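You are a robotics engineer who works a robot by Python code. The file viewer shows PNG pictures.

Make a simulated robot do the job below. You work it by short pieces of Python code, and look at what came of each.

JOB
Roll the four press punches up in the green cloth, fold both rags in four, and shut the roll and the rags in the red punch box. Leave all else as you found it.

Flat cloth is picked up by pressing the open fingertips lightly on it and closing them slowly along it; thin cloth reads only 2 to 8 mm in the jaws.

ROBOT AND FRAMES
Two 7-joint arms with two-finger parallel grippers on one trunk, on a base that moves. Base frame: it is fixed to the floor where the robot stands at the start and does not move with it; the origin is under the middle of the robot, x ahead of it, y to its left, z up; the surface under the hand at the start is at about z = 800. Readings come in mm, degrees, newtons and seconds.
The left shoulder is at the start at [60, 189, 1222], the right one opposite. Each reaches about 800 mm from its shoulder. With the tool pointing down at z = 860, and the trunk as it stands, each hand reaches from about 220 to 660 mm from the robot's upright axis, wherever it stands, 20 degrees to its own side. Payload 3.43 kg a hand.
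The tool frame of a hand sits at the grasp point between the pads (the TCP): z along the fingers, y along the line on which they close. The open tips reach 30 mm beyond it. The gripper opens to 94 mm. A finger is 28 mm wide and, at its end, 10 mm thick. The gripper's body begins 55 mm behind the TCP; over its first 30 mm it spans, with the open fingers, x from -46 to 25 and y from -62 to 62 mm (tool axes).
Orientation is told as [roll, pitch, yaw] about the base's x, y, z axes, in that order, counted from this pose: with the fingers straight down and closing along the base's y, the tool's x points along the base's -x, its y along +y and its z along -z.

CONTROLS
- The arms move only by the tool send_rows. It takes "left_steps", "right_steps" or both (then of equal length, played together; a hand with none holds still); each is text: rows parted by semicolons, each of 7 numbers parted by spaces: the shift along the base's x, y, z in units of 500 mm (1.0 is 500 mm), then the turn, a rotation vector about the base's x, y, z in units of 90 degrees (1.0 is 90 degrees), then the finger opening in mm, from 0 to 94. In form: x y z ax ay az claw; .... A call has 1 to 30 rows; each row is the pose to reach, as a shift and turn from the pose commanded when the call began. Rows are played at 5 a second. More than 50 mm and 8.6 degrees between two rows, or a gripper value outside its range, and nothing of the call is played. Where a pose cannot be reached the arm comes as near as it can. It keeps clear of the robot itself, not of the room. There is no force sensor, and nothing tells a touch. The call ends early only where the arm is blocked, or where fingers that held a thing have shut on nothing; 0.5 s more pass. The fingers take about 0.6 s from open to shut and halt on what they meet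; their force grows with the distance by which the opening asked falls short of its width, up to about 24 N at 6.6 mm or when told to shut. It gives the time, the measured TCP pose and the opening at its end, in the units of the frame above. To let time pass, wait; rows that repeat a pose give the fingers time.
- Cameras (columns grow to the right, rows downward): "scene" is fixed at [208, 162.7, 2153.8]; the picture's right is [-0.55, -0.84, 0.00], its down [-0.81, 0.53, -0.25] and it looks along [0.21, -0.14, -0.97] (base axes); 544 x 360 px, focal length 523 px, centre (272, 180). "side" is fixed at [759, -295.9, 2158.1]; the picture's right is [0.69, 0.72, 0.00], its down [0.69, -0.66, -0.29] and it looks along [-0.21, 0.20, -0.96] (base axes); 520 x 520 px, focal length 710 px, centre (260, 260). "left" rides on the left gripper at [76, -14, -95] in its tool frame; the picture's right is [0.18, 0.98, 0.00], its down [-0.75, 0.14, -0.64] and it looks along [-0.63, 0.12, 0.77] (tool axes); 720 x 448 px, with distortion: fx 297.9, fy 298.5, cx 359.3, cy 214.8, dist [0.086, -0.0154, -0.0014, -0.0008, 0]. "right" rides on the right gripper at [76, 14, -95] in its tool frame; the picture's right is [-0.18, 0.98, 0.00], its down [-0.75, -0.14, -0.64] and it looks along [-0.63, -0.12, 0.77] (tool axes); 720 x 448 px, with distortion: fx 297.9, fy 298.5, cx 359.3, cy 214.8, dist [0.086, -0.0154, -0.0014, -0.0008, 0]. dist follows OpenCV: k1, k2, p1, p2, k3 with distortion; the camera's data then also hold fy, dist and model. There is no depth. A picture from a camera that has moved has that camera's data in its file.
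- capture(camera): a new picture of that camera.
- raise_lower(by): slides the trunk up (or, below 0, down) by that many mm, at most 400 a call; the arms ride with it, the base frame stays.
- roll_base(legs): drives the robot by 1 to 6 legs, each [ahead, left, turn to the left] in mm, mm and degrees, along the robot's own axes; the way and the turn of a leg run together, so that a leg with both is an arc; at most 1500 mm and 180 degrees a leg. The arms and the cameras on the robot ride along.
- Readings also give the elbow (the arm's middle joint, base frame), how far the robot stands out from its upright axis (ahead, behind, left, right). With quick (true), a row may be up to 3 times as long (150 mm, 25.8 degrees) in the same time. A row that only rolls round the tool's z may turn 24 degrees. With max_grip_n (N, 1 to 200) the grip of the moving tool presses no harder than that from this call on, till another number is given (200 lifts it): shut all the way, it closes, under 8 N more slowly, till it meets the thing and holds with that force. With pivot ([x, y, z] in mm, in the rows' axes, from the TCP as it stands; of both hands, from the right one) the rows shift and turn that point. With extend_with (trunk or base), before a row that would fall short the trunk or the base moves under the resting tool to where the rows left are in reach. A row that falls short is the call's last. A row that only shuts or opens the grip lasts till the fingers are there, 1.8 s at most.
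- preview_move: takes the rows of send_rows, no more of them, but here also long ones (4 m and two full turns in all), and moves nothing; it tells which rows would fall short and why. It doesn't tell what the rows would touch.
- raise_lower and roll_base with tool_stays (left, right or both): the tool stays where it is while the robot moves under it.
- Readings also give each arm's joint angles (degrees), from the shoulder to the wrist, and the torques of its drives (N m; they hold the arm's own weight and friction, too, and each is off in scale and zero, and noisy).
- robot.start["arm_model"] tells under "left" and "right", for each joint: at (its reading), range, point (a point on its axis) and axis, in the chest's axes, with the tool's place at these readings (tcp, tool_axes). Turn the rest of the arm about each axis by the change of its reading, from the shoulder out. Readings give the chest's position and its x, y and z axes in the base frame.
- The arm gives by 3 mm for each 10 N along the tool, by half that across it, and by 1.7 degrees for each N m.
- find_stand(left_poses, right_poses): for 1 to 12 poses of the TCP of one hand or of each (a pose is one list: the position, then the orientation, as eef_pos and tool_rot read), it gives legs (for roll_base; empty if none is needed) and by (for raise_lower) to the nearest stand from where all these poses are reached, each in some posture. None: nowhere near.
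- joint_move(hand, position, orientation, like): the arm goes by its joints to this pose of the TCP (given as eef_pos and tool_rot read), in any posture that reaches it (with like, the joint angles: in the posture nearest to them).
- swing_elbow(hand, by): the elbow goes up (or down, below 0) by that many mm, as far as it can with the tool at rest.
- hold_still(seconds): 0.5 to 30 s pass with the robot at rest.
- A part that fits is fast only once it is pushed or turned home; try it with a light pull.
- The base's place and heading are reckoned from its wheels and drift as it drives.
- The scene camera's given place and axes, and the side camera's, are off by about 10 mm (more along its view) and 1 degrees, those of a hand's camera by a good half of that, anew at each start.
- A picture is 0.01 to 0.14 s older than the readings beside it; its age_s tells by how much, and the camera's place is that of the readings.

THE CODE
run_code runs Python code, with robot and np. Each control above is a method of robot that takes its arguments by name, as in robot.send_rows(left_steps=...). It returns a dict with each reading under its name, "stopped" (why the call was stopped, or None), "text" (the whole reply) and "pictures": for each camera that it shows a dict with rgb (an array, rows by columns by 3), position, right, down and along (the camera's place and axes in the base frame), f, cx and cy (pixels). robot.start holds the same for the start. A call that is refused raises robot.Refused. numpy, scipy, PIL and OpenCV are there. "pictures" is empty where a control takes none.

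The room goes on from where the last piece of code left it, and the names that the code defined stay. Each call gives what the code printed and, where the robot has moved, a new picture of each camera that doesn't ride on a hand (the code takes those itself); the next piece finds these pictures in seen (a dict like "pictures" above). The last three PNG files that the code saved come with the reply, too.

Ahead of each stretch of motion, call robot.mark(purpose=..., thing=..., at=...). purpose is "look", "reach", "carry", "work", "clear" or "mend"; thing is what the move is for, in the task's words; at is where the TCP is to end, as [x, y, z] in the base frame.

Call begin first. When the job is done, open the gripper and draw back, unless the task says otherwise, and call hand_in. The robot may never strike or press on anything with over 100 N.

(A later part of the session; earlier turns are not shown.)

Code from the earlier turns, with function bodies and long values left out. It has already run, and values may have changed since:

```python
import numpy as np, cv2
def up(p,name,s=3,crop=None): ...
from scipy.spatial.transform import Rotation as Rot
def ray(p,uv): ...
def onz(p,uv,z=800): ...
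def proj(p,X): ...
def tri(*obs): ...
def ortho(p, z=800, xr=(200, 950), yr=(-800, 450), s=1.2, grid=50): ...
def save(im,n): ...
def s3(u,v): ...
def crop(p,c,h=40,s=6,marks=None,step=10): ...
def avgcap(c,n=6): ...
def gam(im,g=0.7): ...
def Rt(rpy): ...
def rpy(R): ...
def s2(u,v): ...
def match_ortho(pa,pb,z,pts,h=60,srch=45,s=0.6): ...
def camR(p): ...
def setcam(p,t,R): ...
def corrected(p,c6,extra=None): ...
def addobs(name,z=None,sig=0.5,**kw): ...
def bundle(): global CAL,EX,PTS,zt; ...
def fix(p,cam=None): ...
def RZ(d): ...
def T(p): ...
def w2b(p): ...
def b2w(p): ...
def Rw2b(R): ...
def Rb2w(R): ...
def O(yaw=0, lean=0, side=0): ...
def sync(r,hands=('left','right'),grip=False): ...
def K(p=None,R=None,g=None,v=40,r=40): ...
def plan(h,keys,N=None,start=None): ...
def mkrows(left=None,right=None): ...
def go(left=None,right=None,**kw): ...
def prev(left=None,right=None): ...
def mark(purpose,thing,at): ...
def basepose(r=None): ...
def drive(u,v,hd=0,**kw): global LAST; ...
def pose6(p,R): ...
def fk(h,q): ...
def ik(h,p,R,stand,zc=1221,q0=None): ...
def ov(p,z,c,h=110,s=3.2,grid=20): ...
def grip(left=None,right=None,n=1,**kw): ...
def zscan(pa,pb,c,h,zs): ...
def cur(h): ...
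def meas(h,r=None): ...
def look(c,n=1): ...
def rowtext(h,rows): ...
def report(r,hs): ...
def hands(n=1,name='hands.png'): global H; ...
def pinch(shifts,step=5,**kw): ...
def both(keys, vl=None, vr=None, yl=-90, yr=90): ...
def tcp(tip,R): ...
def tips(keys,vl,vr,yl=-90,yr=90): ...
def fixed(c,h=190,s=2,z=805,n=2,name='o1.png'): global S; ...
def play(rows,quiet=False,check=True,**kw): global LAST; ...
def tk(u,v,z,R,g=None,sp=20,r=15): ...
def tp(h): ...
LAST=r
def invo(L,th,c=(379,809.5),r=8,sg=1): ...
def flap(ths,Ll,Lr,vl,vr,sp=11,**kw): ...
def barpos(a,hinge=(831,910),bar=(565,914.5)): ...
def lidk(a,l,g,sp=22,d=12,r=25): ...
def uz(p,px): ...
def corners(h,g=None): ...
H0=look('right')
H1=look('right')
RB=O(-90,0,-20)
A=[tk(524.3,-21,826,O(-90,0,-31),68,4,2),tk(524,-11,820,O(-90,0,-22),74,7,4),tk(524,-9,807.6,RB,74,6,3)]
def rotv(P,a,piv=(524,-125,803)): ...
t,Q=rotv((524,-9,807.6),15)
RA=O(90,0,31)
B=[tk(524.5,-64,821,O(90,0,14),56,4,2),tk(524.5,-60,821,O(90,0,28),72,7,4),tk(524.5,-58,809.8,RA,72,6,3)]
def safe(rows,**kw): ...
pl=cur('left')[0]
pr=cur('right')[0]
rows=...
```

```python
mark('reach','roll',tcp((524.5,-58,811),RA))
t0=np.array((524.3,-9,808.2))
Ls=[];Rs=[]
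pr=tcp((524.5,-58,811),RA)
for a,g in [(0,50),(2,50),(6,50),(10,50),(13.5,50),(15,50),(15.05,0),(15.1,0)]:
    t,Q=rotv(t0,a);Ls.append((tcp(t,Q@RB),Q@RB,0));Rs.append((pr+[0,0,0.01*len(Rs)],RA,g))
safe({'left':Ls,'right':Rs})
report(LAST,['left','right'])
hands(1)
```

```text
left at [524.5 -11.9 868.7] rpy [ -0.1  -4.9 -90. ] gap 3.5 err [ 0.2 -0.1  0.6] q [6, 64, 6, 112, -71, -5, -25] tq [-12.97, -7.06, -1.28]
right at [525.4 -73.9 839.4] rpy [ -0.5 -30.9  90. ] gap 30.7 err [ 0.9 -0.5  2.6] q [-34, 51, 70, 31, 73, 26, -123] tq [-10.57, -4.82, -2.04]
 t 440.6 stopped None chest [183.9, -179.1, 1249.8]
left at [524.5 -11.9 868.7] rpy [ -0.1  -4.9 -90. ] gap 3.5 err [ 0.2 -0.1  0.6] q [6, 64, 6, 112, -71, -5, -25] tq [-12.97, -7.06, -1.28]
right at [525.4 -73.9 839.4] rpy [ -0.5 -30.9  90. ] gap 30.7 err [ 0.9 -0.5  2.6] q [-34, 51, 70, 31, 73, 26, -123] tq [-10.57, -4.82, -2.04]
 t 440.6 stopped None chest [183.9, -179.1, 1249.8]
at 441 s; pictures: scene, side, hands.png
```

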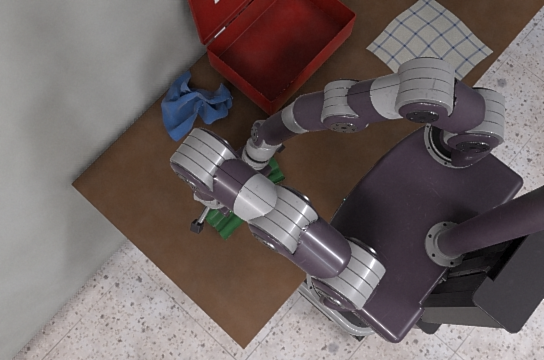

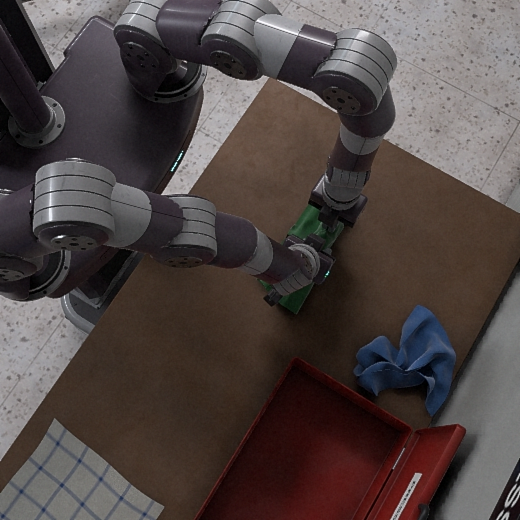

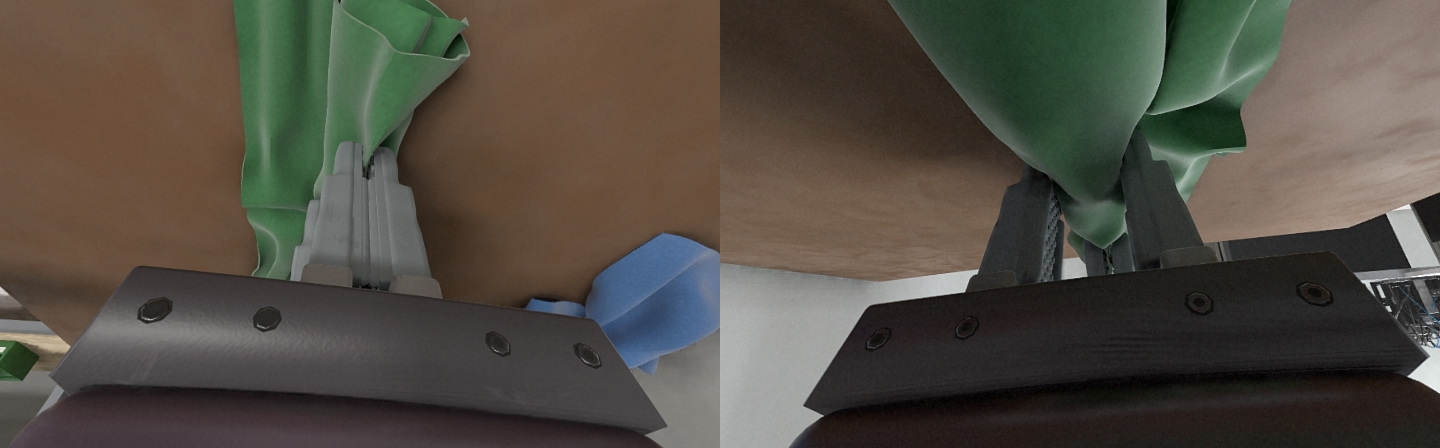

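```python
mark('mend','roll',cur('left')[0]+[0,-5,44])
pl,RL,_=cur('left');pr=tcp((524.5,-58,811),RA)
Ls=[(pl+[0,-dz*0.12,dz],RL,0) for dz in(0.5,5,13,22,31,38,43)]
Rs=[(pr+[0,0,0.01*i],RA,46) for i in range(7)]
safe({'left':Ls,'right':Rs})
hands(1)
```

```text
left at [524.2 -17.2 911.1] rpy [ -0.2  -4.8 -90. ] gap 3.5 err [-0.1 -0.2 -0. ] q [4, 64, -10, 126, -95, -5, 1] tq [-14.07, -6.87, -1.5]
right at [524.4 -73.  837.6] rpy [  0.  -30.5  89.8] gap 45.8 err [-0.1  0.4  0.8] q [-34, 52, 70, 32, 72, 26, -122] tq [-13.28, -7.4, -3.52]
 t 443.7 stopped None chest [184.4, -178.5, 1249.6]
at 444 s; pictures: scene, side, hands.png
```

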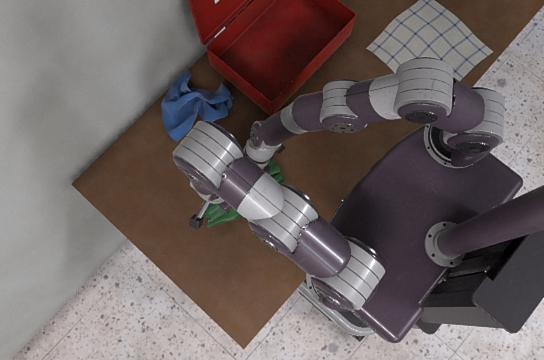

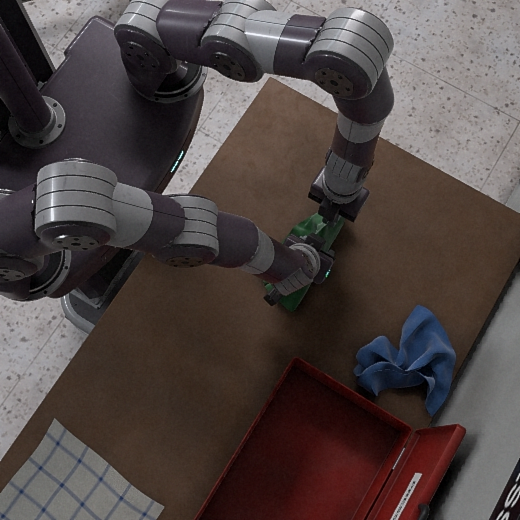

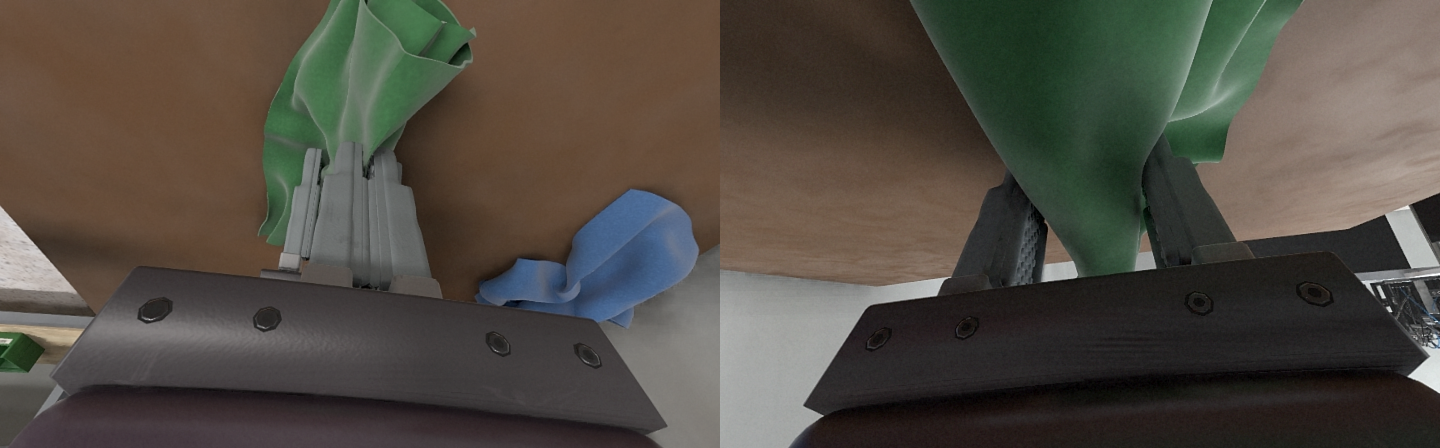

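```python
hands(3)
S={k:look(k,3) for k in('scene','side')}
a=gam(crop(H['left'],(370,130),(130,130),3.2),.75)
b=gam(crop(S['side'],(315,250),(65,65),6.4),.7)
c=gam(crop(S['scene'],(245,195),(52,52),8),.7)
save(np.hstack([a[:830],b[:830]]),'c.png');save(c,'o1.png')
```

```text
at 444 s; pictures: hands.png, c.png, o1.png
```

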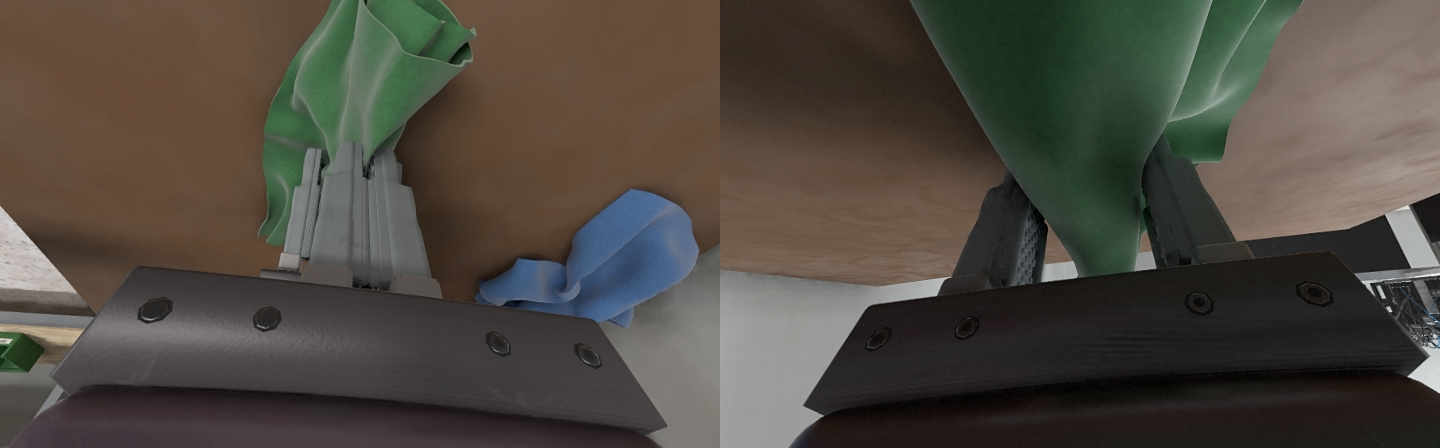

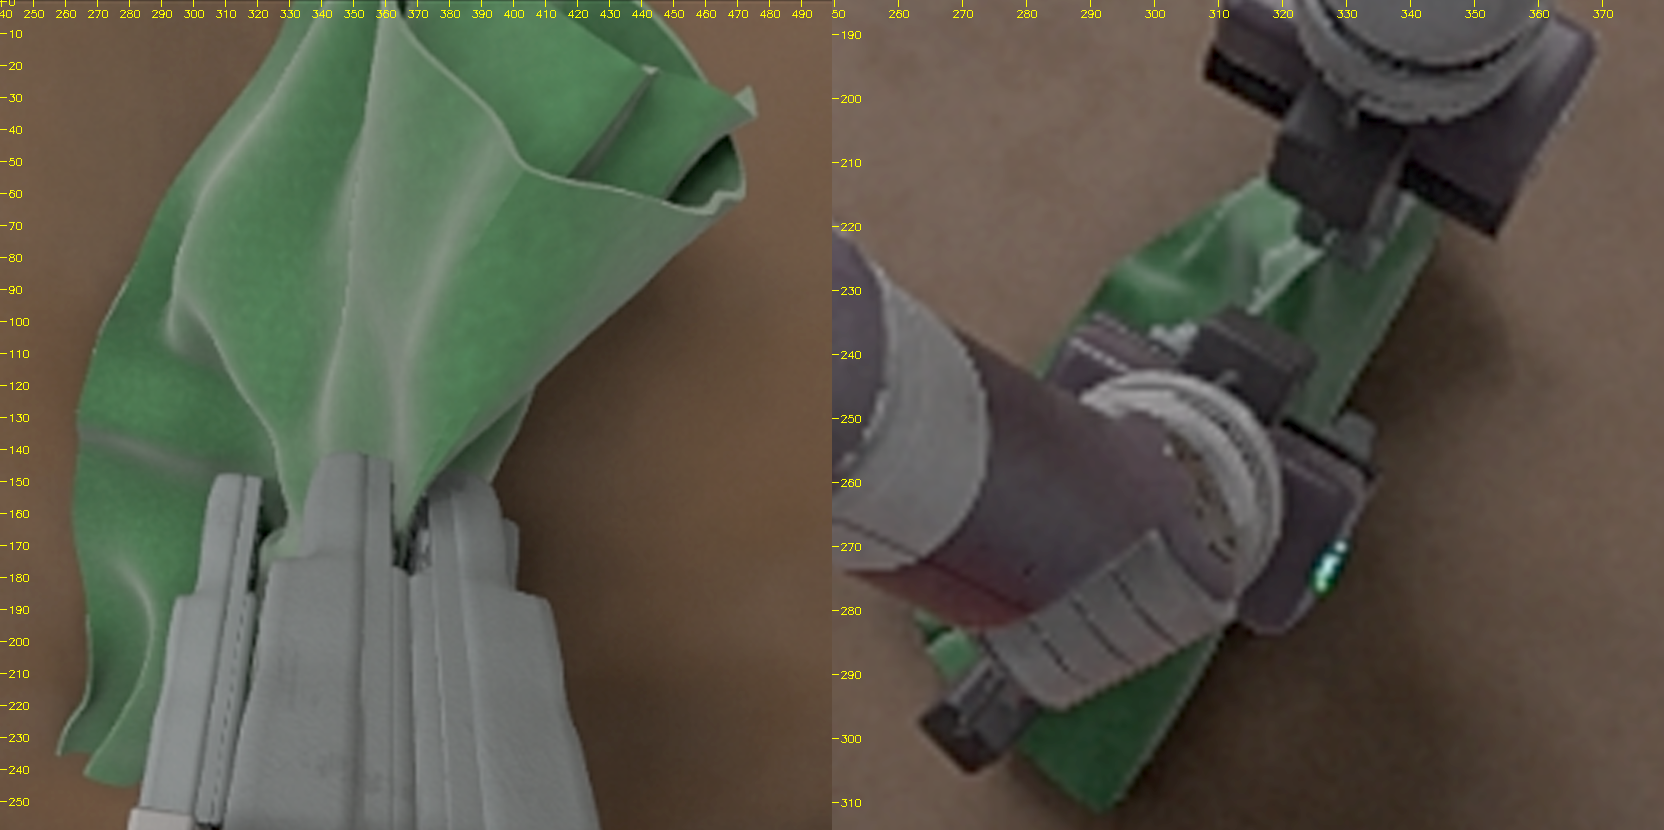

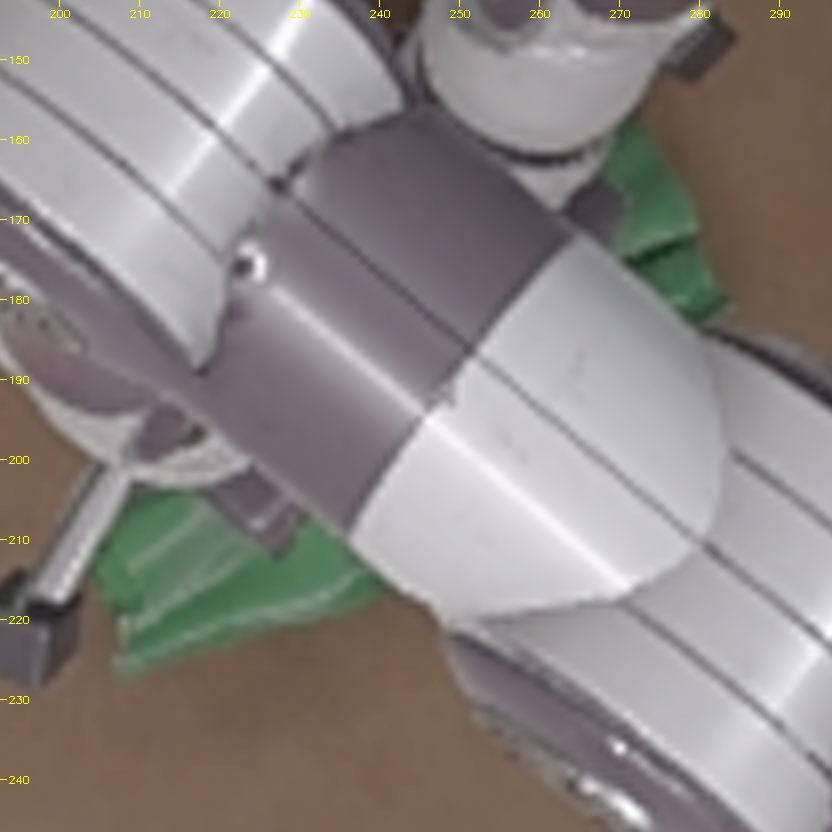

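```python
mark('reach','roll',tcp((524.5,-46,813),RA))
Rs=[(tcp((524.5,v,z),RA),RA,g) for v,z,g in[(-54,813,48),(-48,813.5,48),(-46,813.5,42),(-46,813.4,34),(-46,813.3,26),(-46,813.2,16),(-46,813.1,0),(-46,813,0)]]
safe({'right':Rs})
report(LAST,['left'])
hands(1)
```

```text
right at [525.4 -61.9 840.1] rpy [  0.1 -30.8  89.9] gap 33.9 err [ 0.9 -0.5  1.4] q [-35, 53, 68, 32, 72, 26, -120] tq [-12.58, -7.33, -3.42]
 t 446.0 stopped None chest [184.3, -178.5, 1249.7]
left at [524.5 -17.2 910.8] rpy [ -0.2  -4.8 -90. ] gap 3.5 err [ 0.2 -0.2 -0.3] q [4, 64, -10, 126, -95, -5, 1] tq [-14.57, -7.3, -1.7]
 t 446.0 stopped None chest [184.3, -178.5, 1249.7]
at 446 s; pictures: scene, side, hands.png
```

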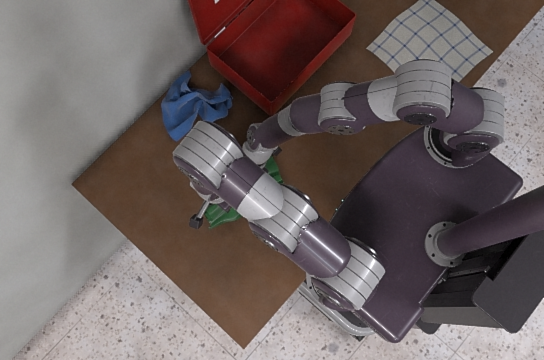

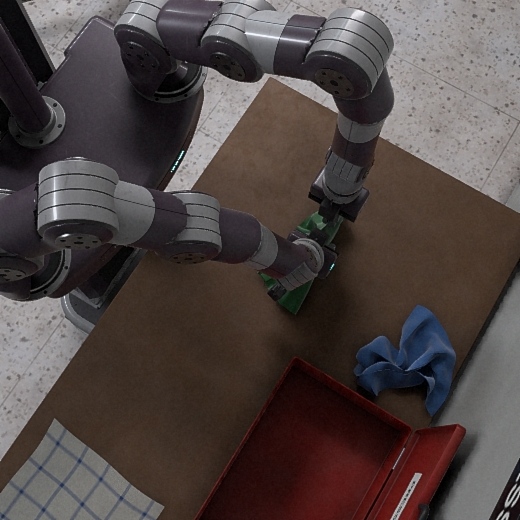

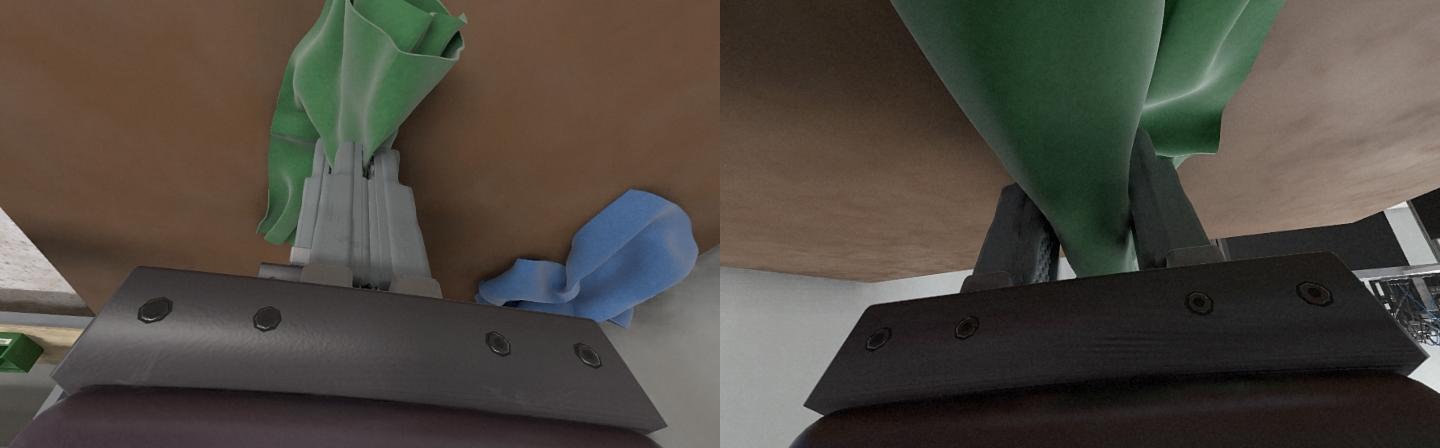

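```python
mark('carry','roll',tcp((668,-445,812),O(90,0,18)))
pr=cur('right')[0];H0=look('right')
safe({'right':[(pr+[0,0,dz],RA,0) for dz in(3,8,13,17,18)]})
report(LAST,['left'])
hands(1)
save(np.hstack([gam(crop(x,(400,140),(160,140),2.6),.75) for x in(H0,H['right'])]),'c.png')
```

```text
right at [524.8 -61.1 857.7] rpy [  0.  -30.5  89.8] gap 31.7 err [0.3 0.3 1. ] q [-35, 48, 69, 35, 71, 26, -119] tq [-14.91, -9.57, -5.11]
 t 448.0 stopped None chest [184.5, -178.4, 1249.6]
left at [523.6 -17.  911.8] rpy [ -0.2  -4.9 -90. ] gap 3.5 err [-0.7 -0.1  0.7] q [4, 64, -10, 126, -96, -5, 1] tq [-13.4, -6.77, -1.62]
 t 448.0 stopped None chest [184.5, -178.4, 1249.6]
at 448 s; pictures: scene, side, hands.png, c.png
```

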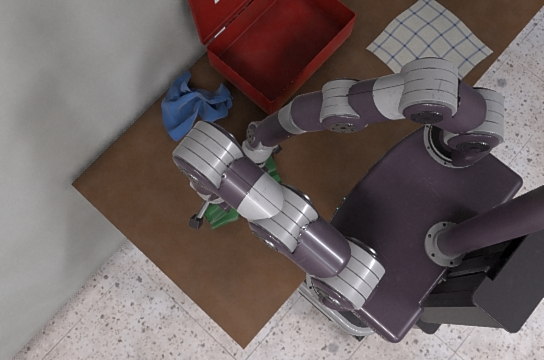

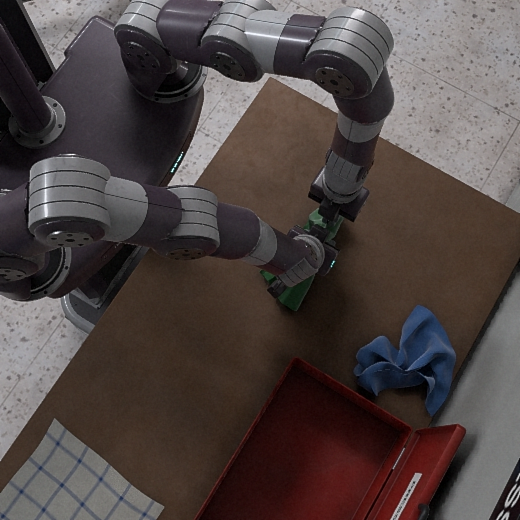

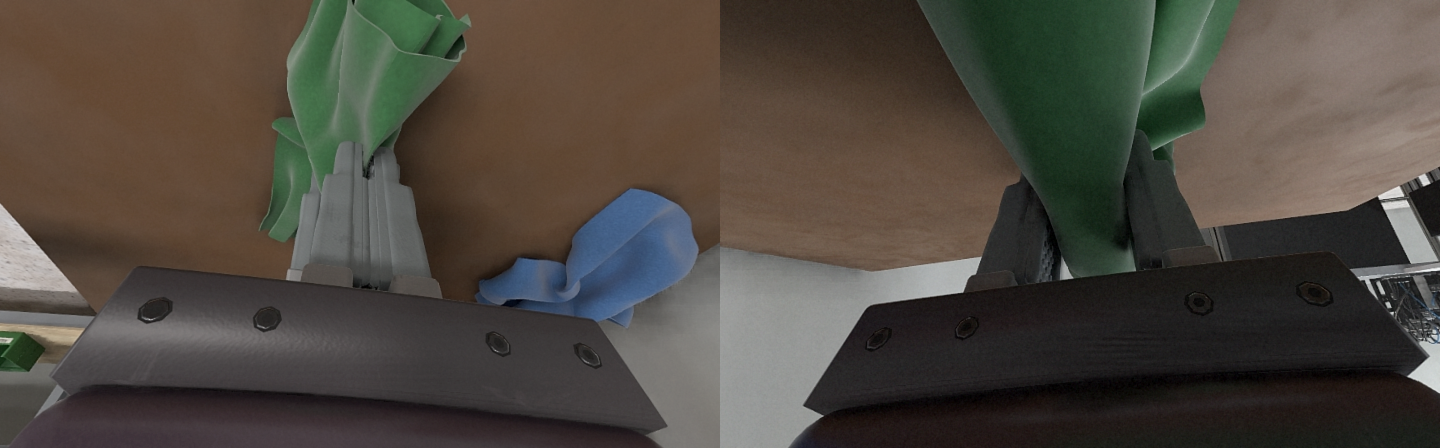

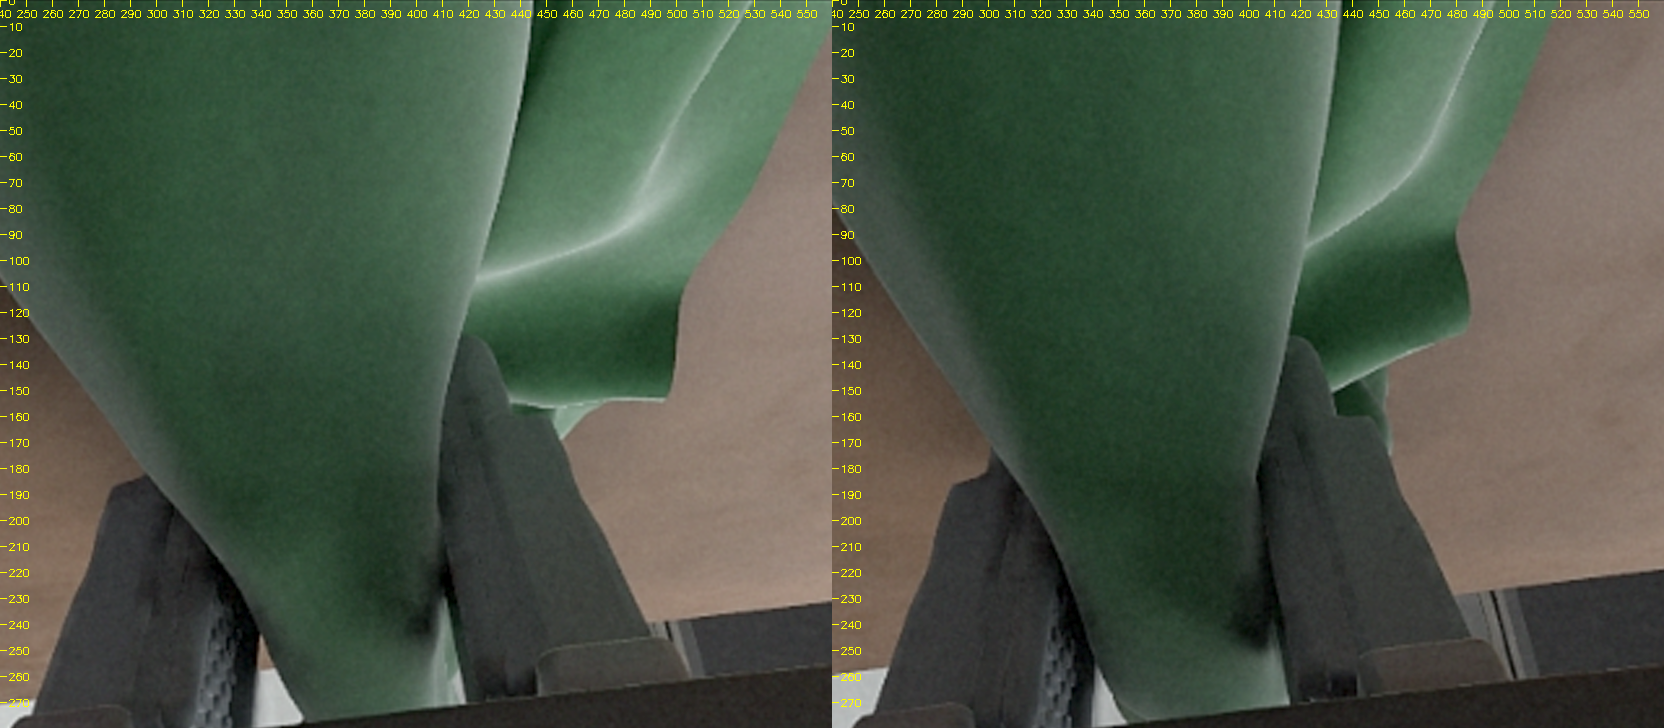

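```python
pl,RL,_=cur('left')
mark('clear','roll',(480,110,990))
A=[K(pl+[0,0.5,0.5],RL,16,2,0),K(pl+[0,3,6],RL,26,6,3),K(pl+[0,25,45],RL,30,20,20),K((480,110,990),O(-90),30,30,10)]
r=prev(A)
safe(mkrows(A))
report(LAST,['right'])
H0=look('right')
if LAST['right_finger_gap']>25:
    mark('carry','roll',tcp((668,-445,812),O(90,0,18)))
    RA2=O(90,0,18)
    safe(mkrows(None,[tk(524.5,-52,842,RA2,0,5,3)]))
hands(1)
S={k:look(k,2) for k in('scene','side')}
save(np.hstack([gam(crop(S['side'],(315,250),(80,80),5),.7),gam(crop(S['scene'],(245,185),(50,50),8),.7)]),'o1.png')
```

```text
9 rows: left hand would fall short: row 8, 9 (row 8: joint 5 at its end (1 is at the shoulder); short by 23.0 mm and 1.0 degrees; another posture of the arm reaches the last pose; with extend_with the robot looks for a place from which the rows are in reach)
left hand would fall short: row 8, 9 (row 8: joint 5 at its end (1 is at the shoulder); short by 23.0 mm and 1.0 degrees; another posture of the arm reaches the last pose; with extend_with the robot looks for a place from which the rows are in reach)
!! preview
right at [524.8 -61.1 857.7] rpy [  0.  -30.5  89.8] gap 31.7 err [0.3 0.3 1. ] q [-35, 48, 69, 35, 71, 26, -119] tq [-14.91, -9.57, -5.11]
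 t 448.0 stopped None chest [184.5, -178.4, 1249.6]
right at [525.2 -62.4 870.5] rpy [ -0.1 -18.7  90. ] gap 31.7 err [ 0.7 -1.1 -0. ] q [-39, 51, 49, 53, 46, 20, -93] tq [-19.18, -12.34, -6.94]
 t 449.5 stopped None chest [184.5, -178.2, 1249.6]
at 450 s; pictures: scene, side, hands.png, o1.png
```

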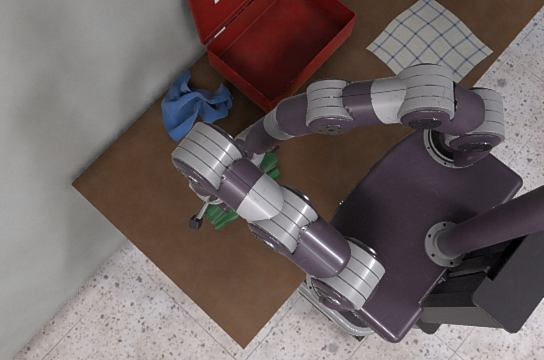

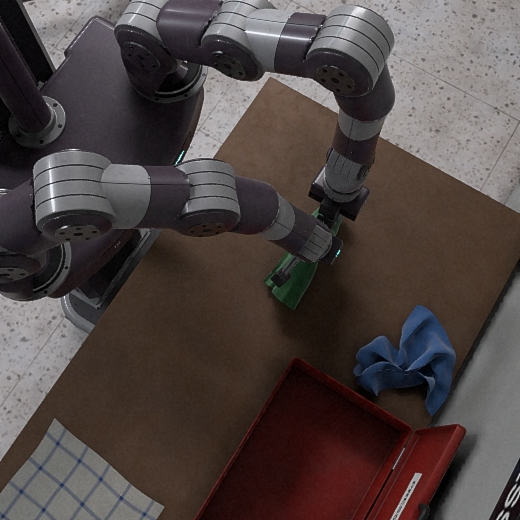

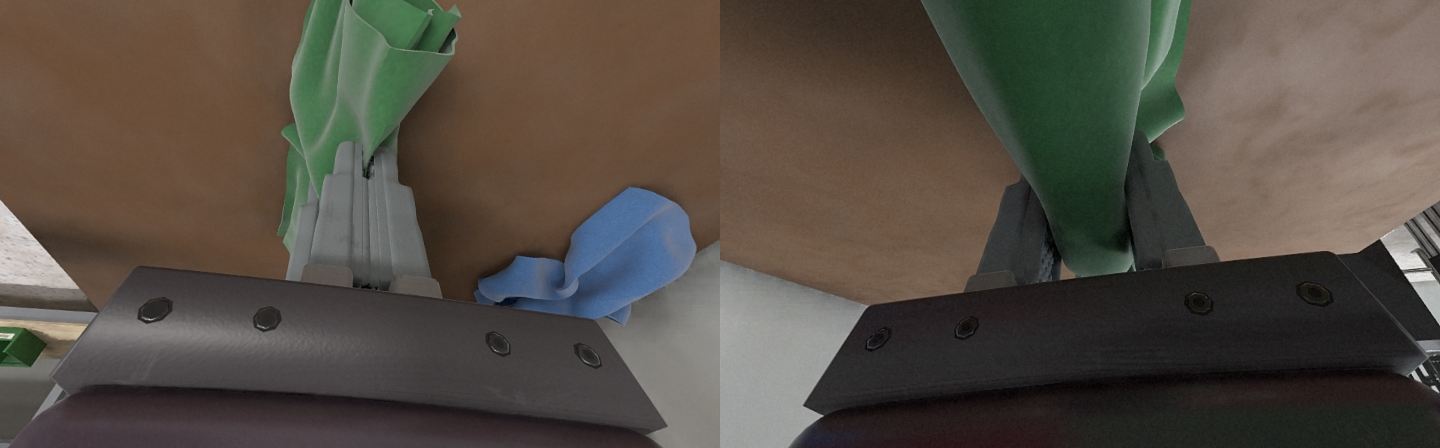

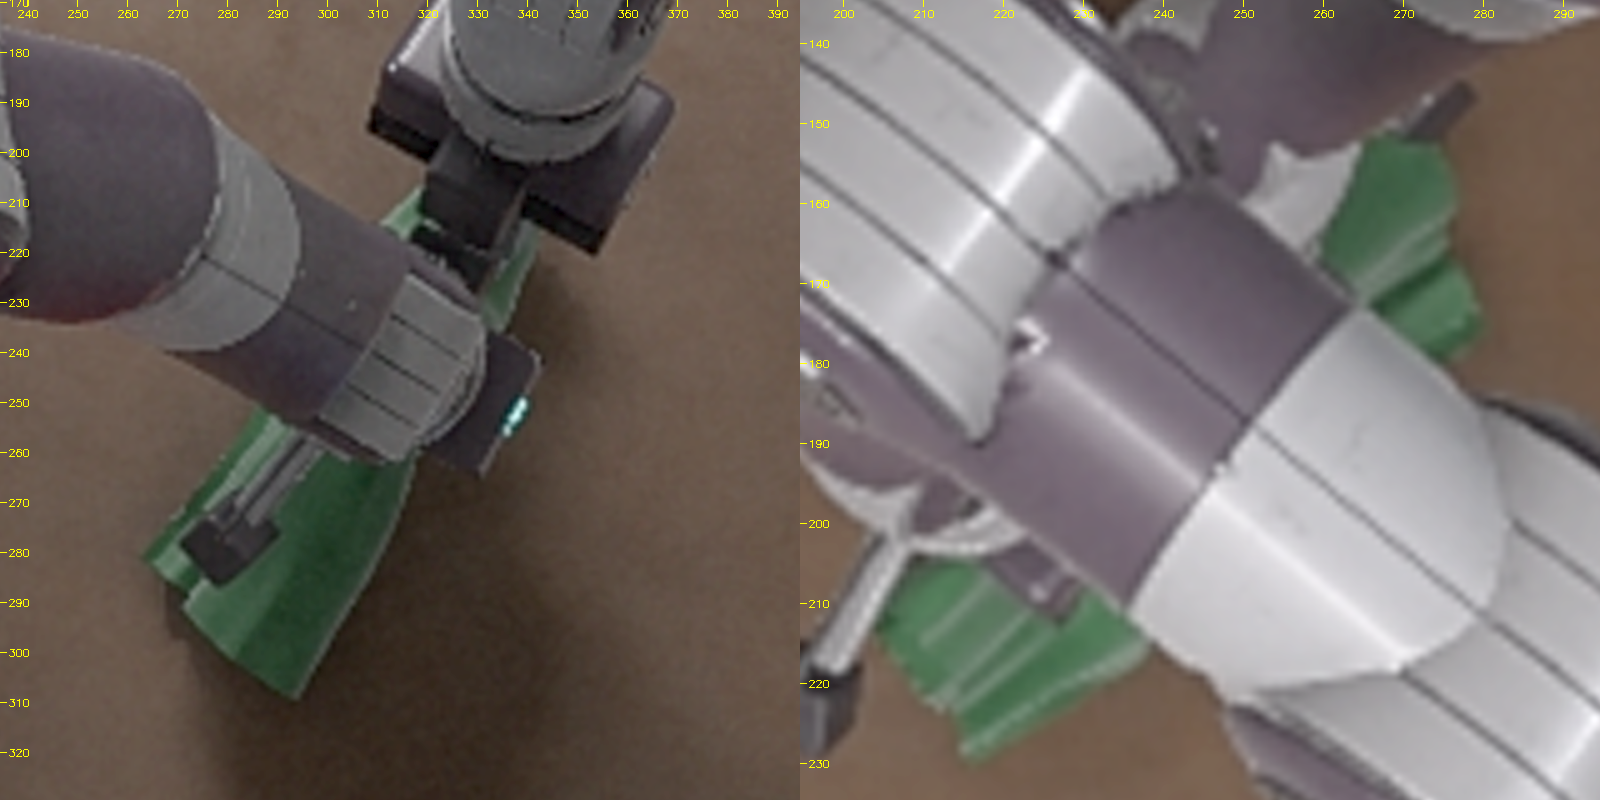

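```python
report(LAST,['left'])
def safe(rows,**kw):
    try: return play(rows,**kw)
    except RuntimeError as e:
        if 'preview' in str(e): raise
        print('!!',e)
pl,RL,_=cur('left')
A=[K(pl+[0,1.5,0.5],RL,16,2,0),K(pl+[0,8,4],RL,26,6,3),K(pl+[0,45,35],O(-90,0,-8),30,20,20),K((540,100,965),O(-90,3,-10),30,30,10)]
r=prev(A)
```

```text
left at [523.9 -16.6 912.6] rpy [ -0.1  -5.5 -90. ] gap 3.5 err [-0.4  0.4  1.5] q [5, 64, -10, 126, -96, -5, 1] tq [-12.31, -6.14, -1.29]
 t 449.5 stopped None chest [184.5, -178.2, 1249.6]
8 rows: every row is in reach
at 450 s; pictures: scene, side
```

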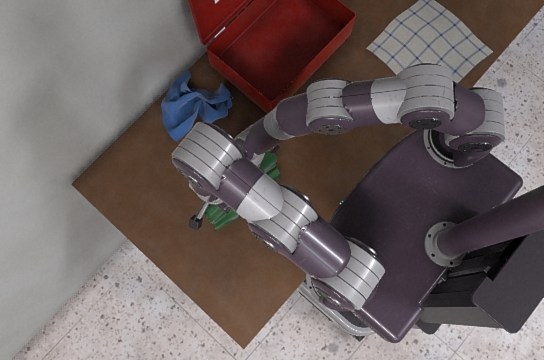

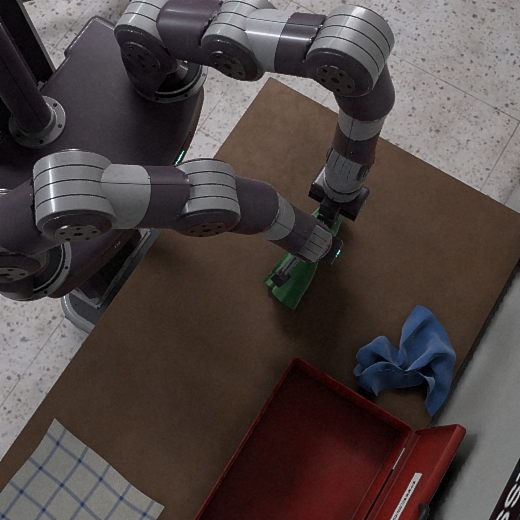

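```python
mark('clear','roll',(540,100,965))
safe(mkrows(A))
report(LAST,['right'])
hands(1)
S={k:look(k,2) for k in('scene','side')}
save(np.hstack([gam(crop(S['side'],(315,250),(80,80),5),.7),gam(crop(S['scene'],(245,185),(50,50),8),.7)]),'o1.png')
```

```text
left at [540.   99.4 965.1] rpy [  2.9  -9.8 -90. ] gap 30.4 err [ 0.  -0.6  0.1] q [26, 58, -14, 122, -145, -18, 30] tq [-13.76, -7.39, -2.86]
 t 457.2 stopped None chest [184.2, -177.6, 1249.8]
right at [525.3 -61.4 871.3] rpy [ -0.1 -17.9  90.2] gap 31.7 err [ 0.8 -0.2  0.8] q [-40, 52, 48, 54, 44, 20, -91] tq [-16.72, -10.16, -4.77]
 t 457.2 stopped None chest [184.2, -177.6, 1249.8]
at 457 s; pictures: scene, side, hands.png, o1.png
```

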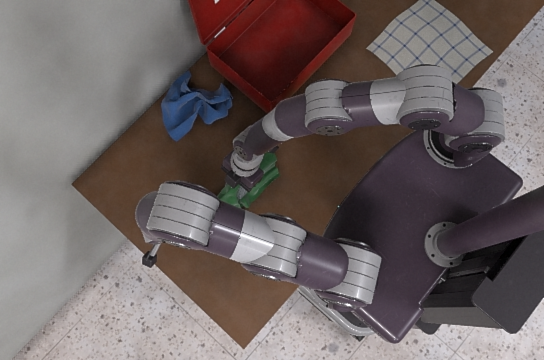

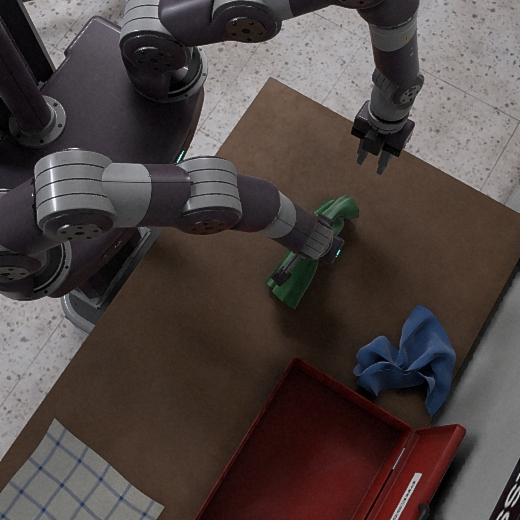

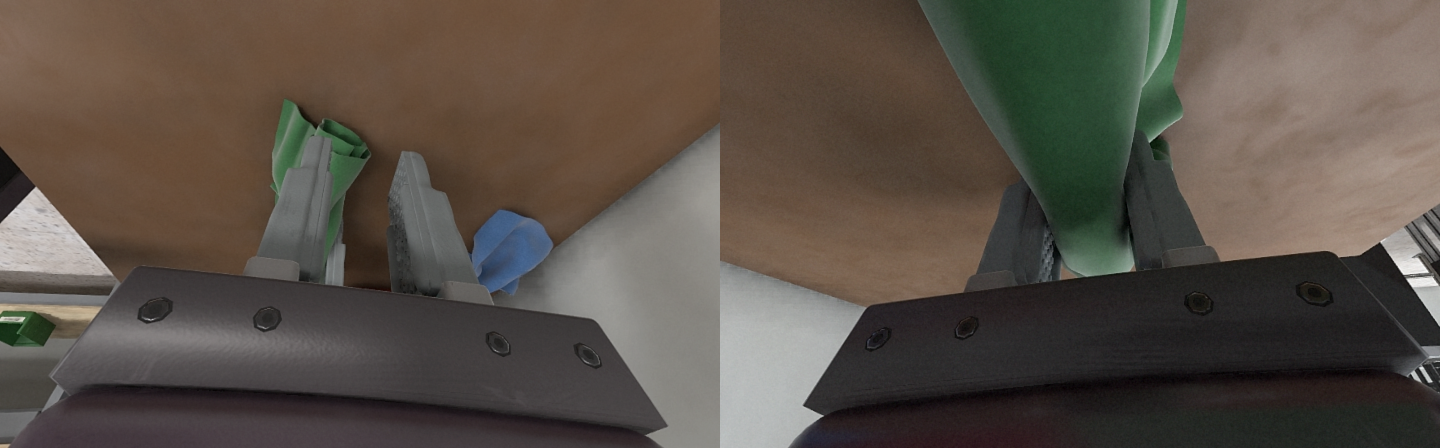

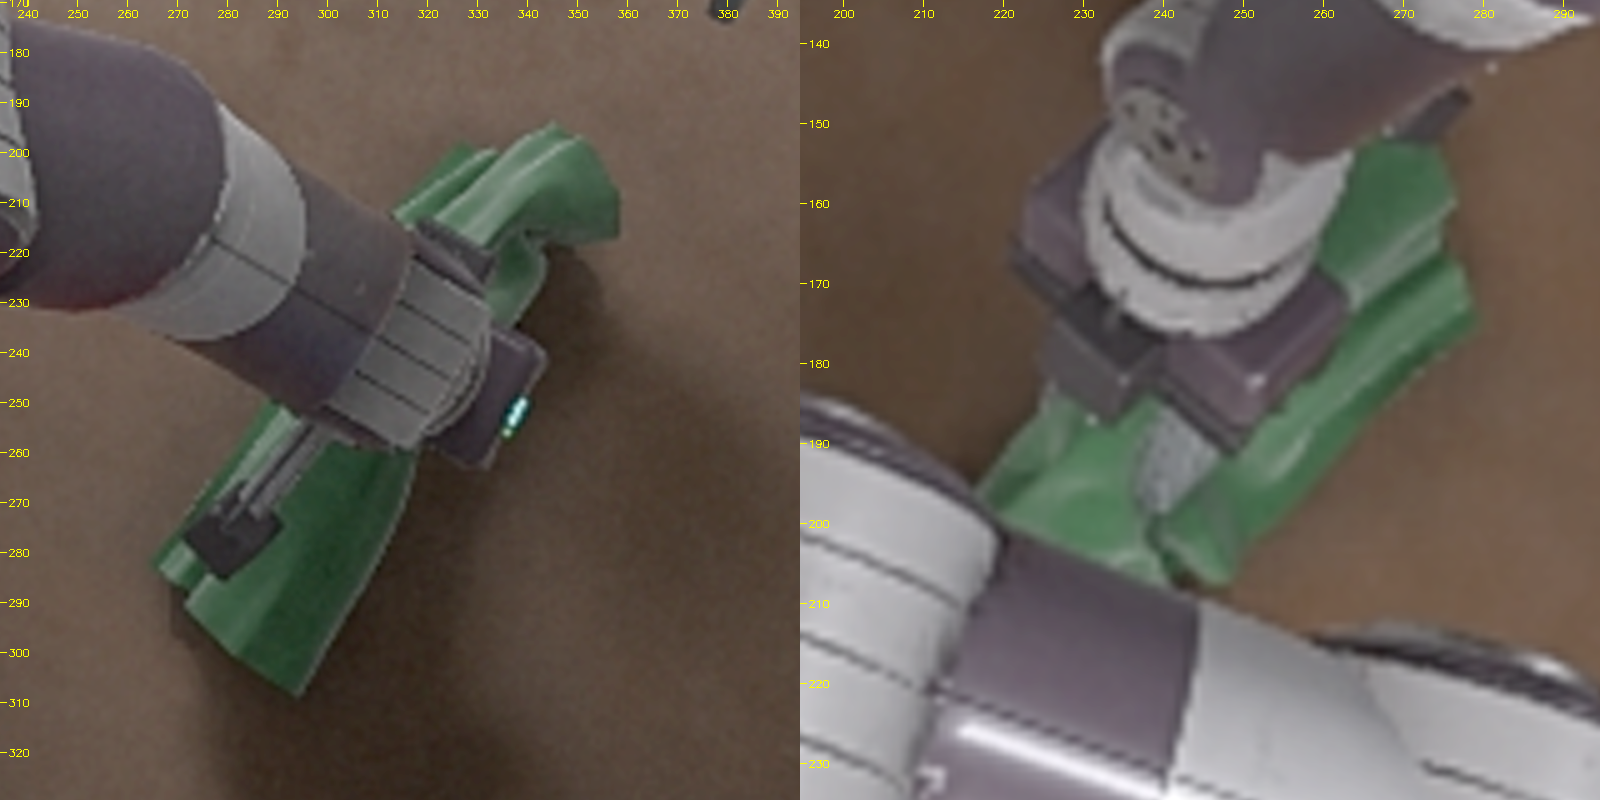

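```python
mark('carry','roll',tcp((680,-433,812),RA2))
Bk=[tk(525,-56,870,RA2,0,14,10),tk(535,-85,950,O(90,3,18),0,26,30),tk(560,-150,990,O(90,6,18),0,26,10)]
r=prev(None,Bk)
safe(mkrows(None,Bk))
hands(1)
S={k:look(k,2) for k in('scene','side')}
save(np.hstack([gam(crop(H['left'],(360,220),(110,110),3.6),.75),gam(crop(S['side'],(300,275),(88,88),4.5),.7)]),'o1.png')
```

```text
10 rows: every row is in reach
right at [ 557.4 -158.5 1019.1] rpy [ -5.8 -17.7  90.1] gap 31.7 err [0.5 0.7 0.7] q [-28, 18, 52, 78, 36, 22, -94] tq [-13.14, -11.19, -5.17]
 t 459.7 stopped None chest [184.5, -178.1, 1249.7]
at 461 s; pictures: scene, side, hands.png, o1.png
```

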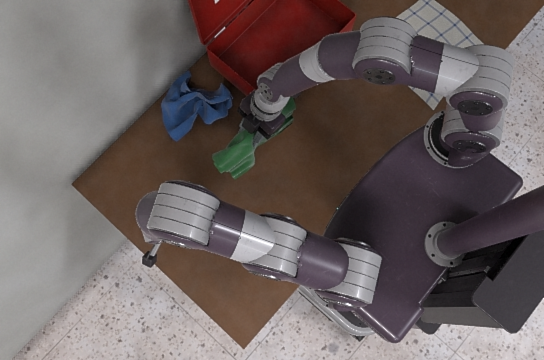

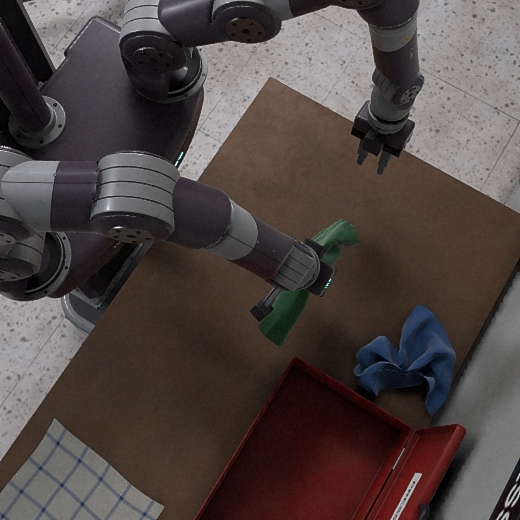

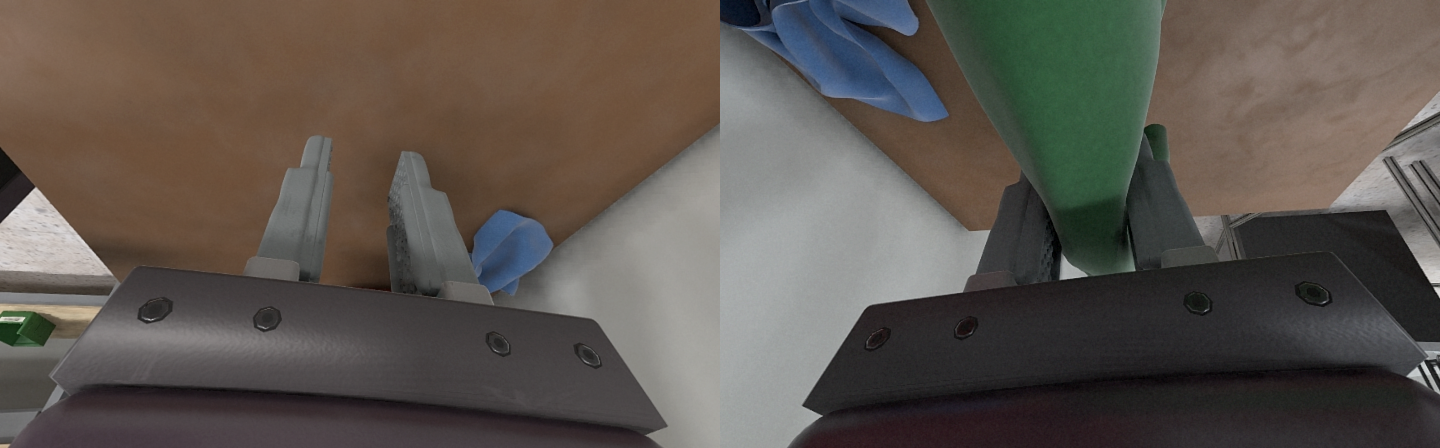

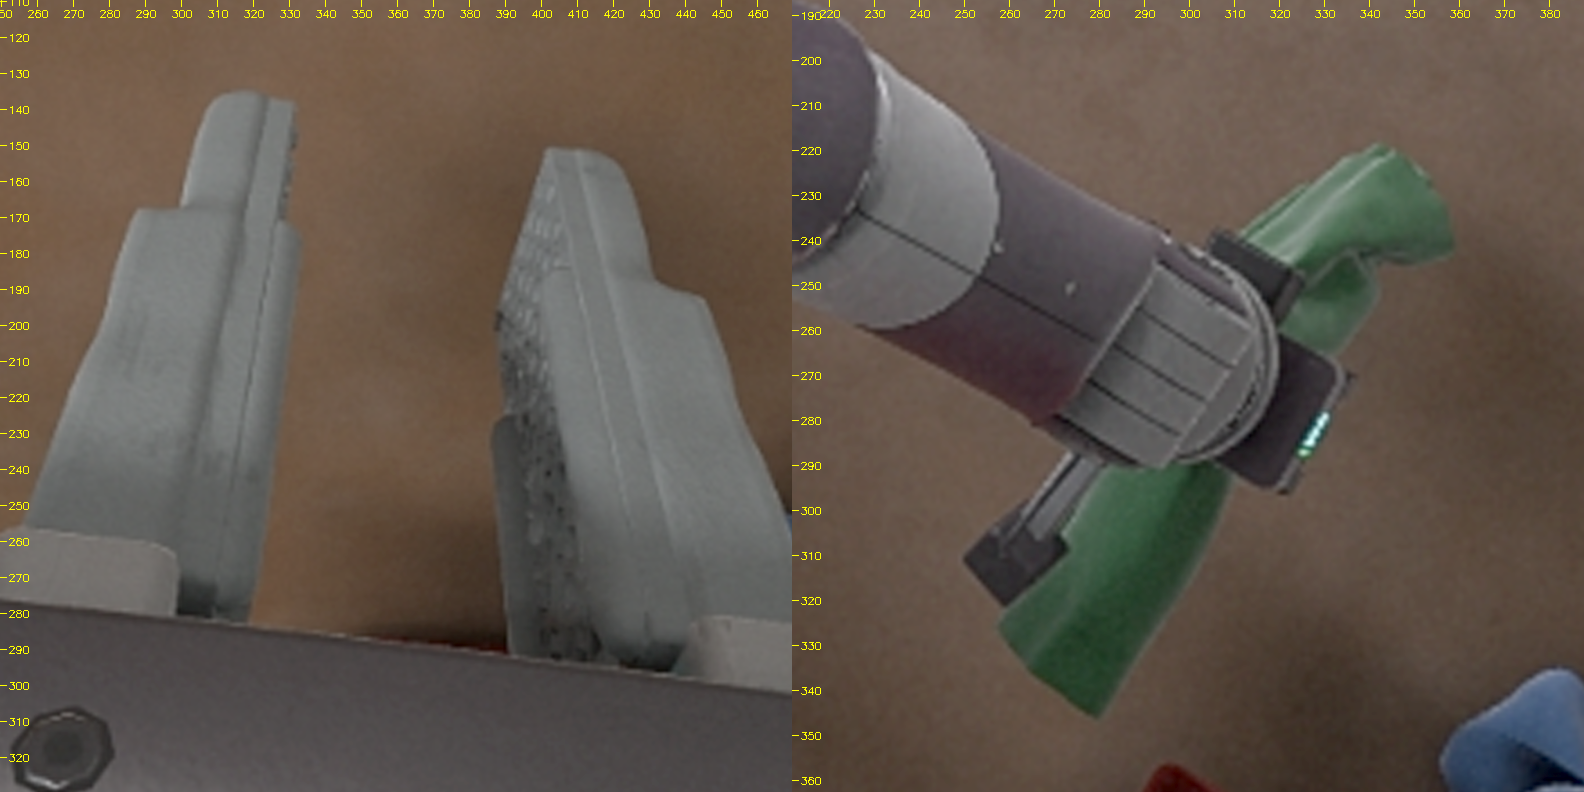

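```python
Bk=[tk(670,-320,992,O(90,12,18),0,32,60),tk(765,-433,970,O(90,16,18),0,30,40),tk(766,-433,870,O(90,18,18),0,22,12),tk(752,-433,850,O(90,17,18),0,13,12),tk(712,-433,830,O(90,11,18),0,15,15),tk(670,-433,817,O(90,4,18),0,12,4)]
r=prev(None,Bk)
safe(mkrows(None,Bk))
hands(1)
fixed((700,-440),h=200,s=2,z=815,n=2,name='o1.png')
```

```text
25 rows: every row is in reach
right at [ 669.1 -443.   846.7] rpy [ -4.2 -17.7  89.9] gap 30.7 err [ 1.2 -0.8  1.2] q [13, 65, 42, 39, 30, 38, -127] tq [-17.16, -9.29, -4.14]
 t 466.7 stopped None chest [185.3, -179.4, 1250.0]
at 468 s; pictures: scene, side, hands.png, o1.png
```

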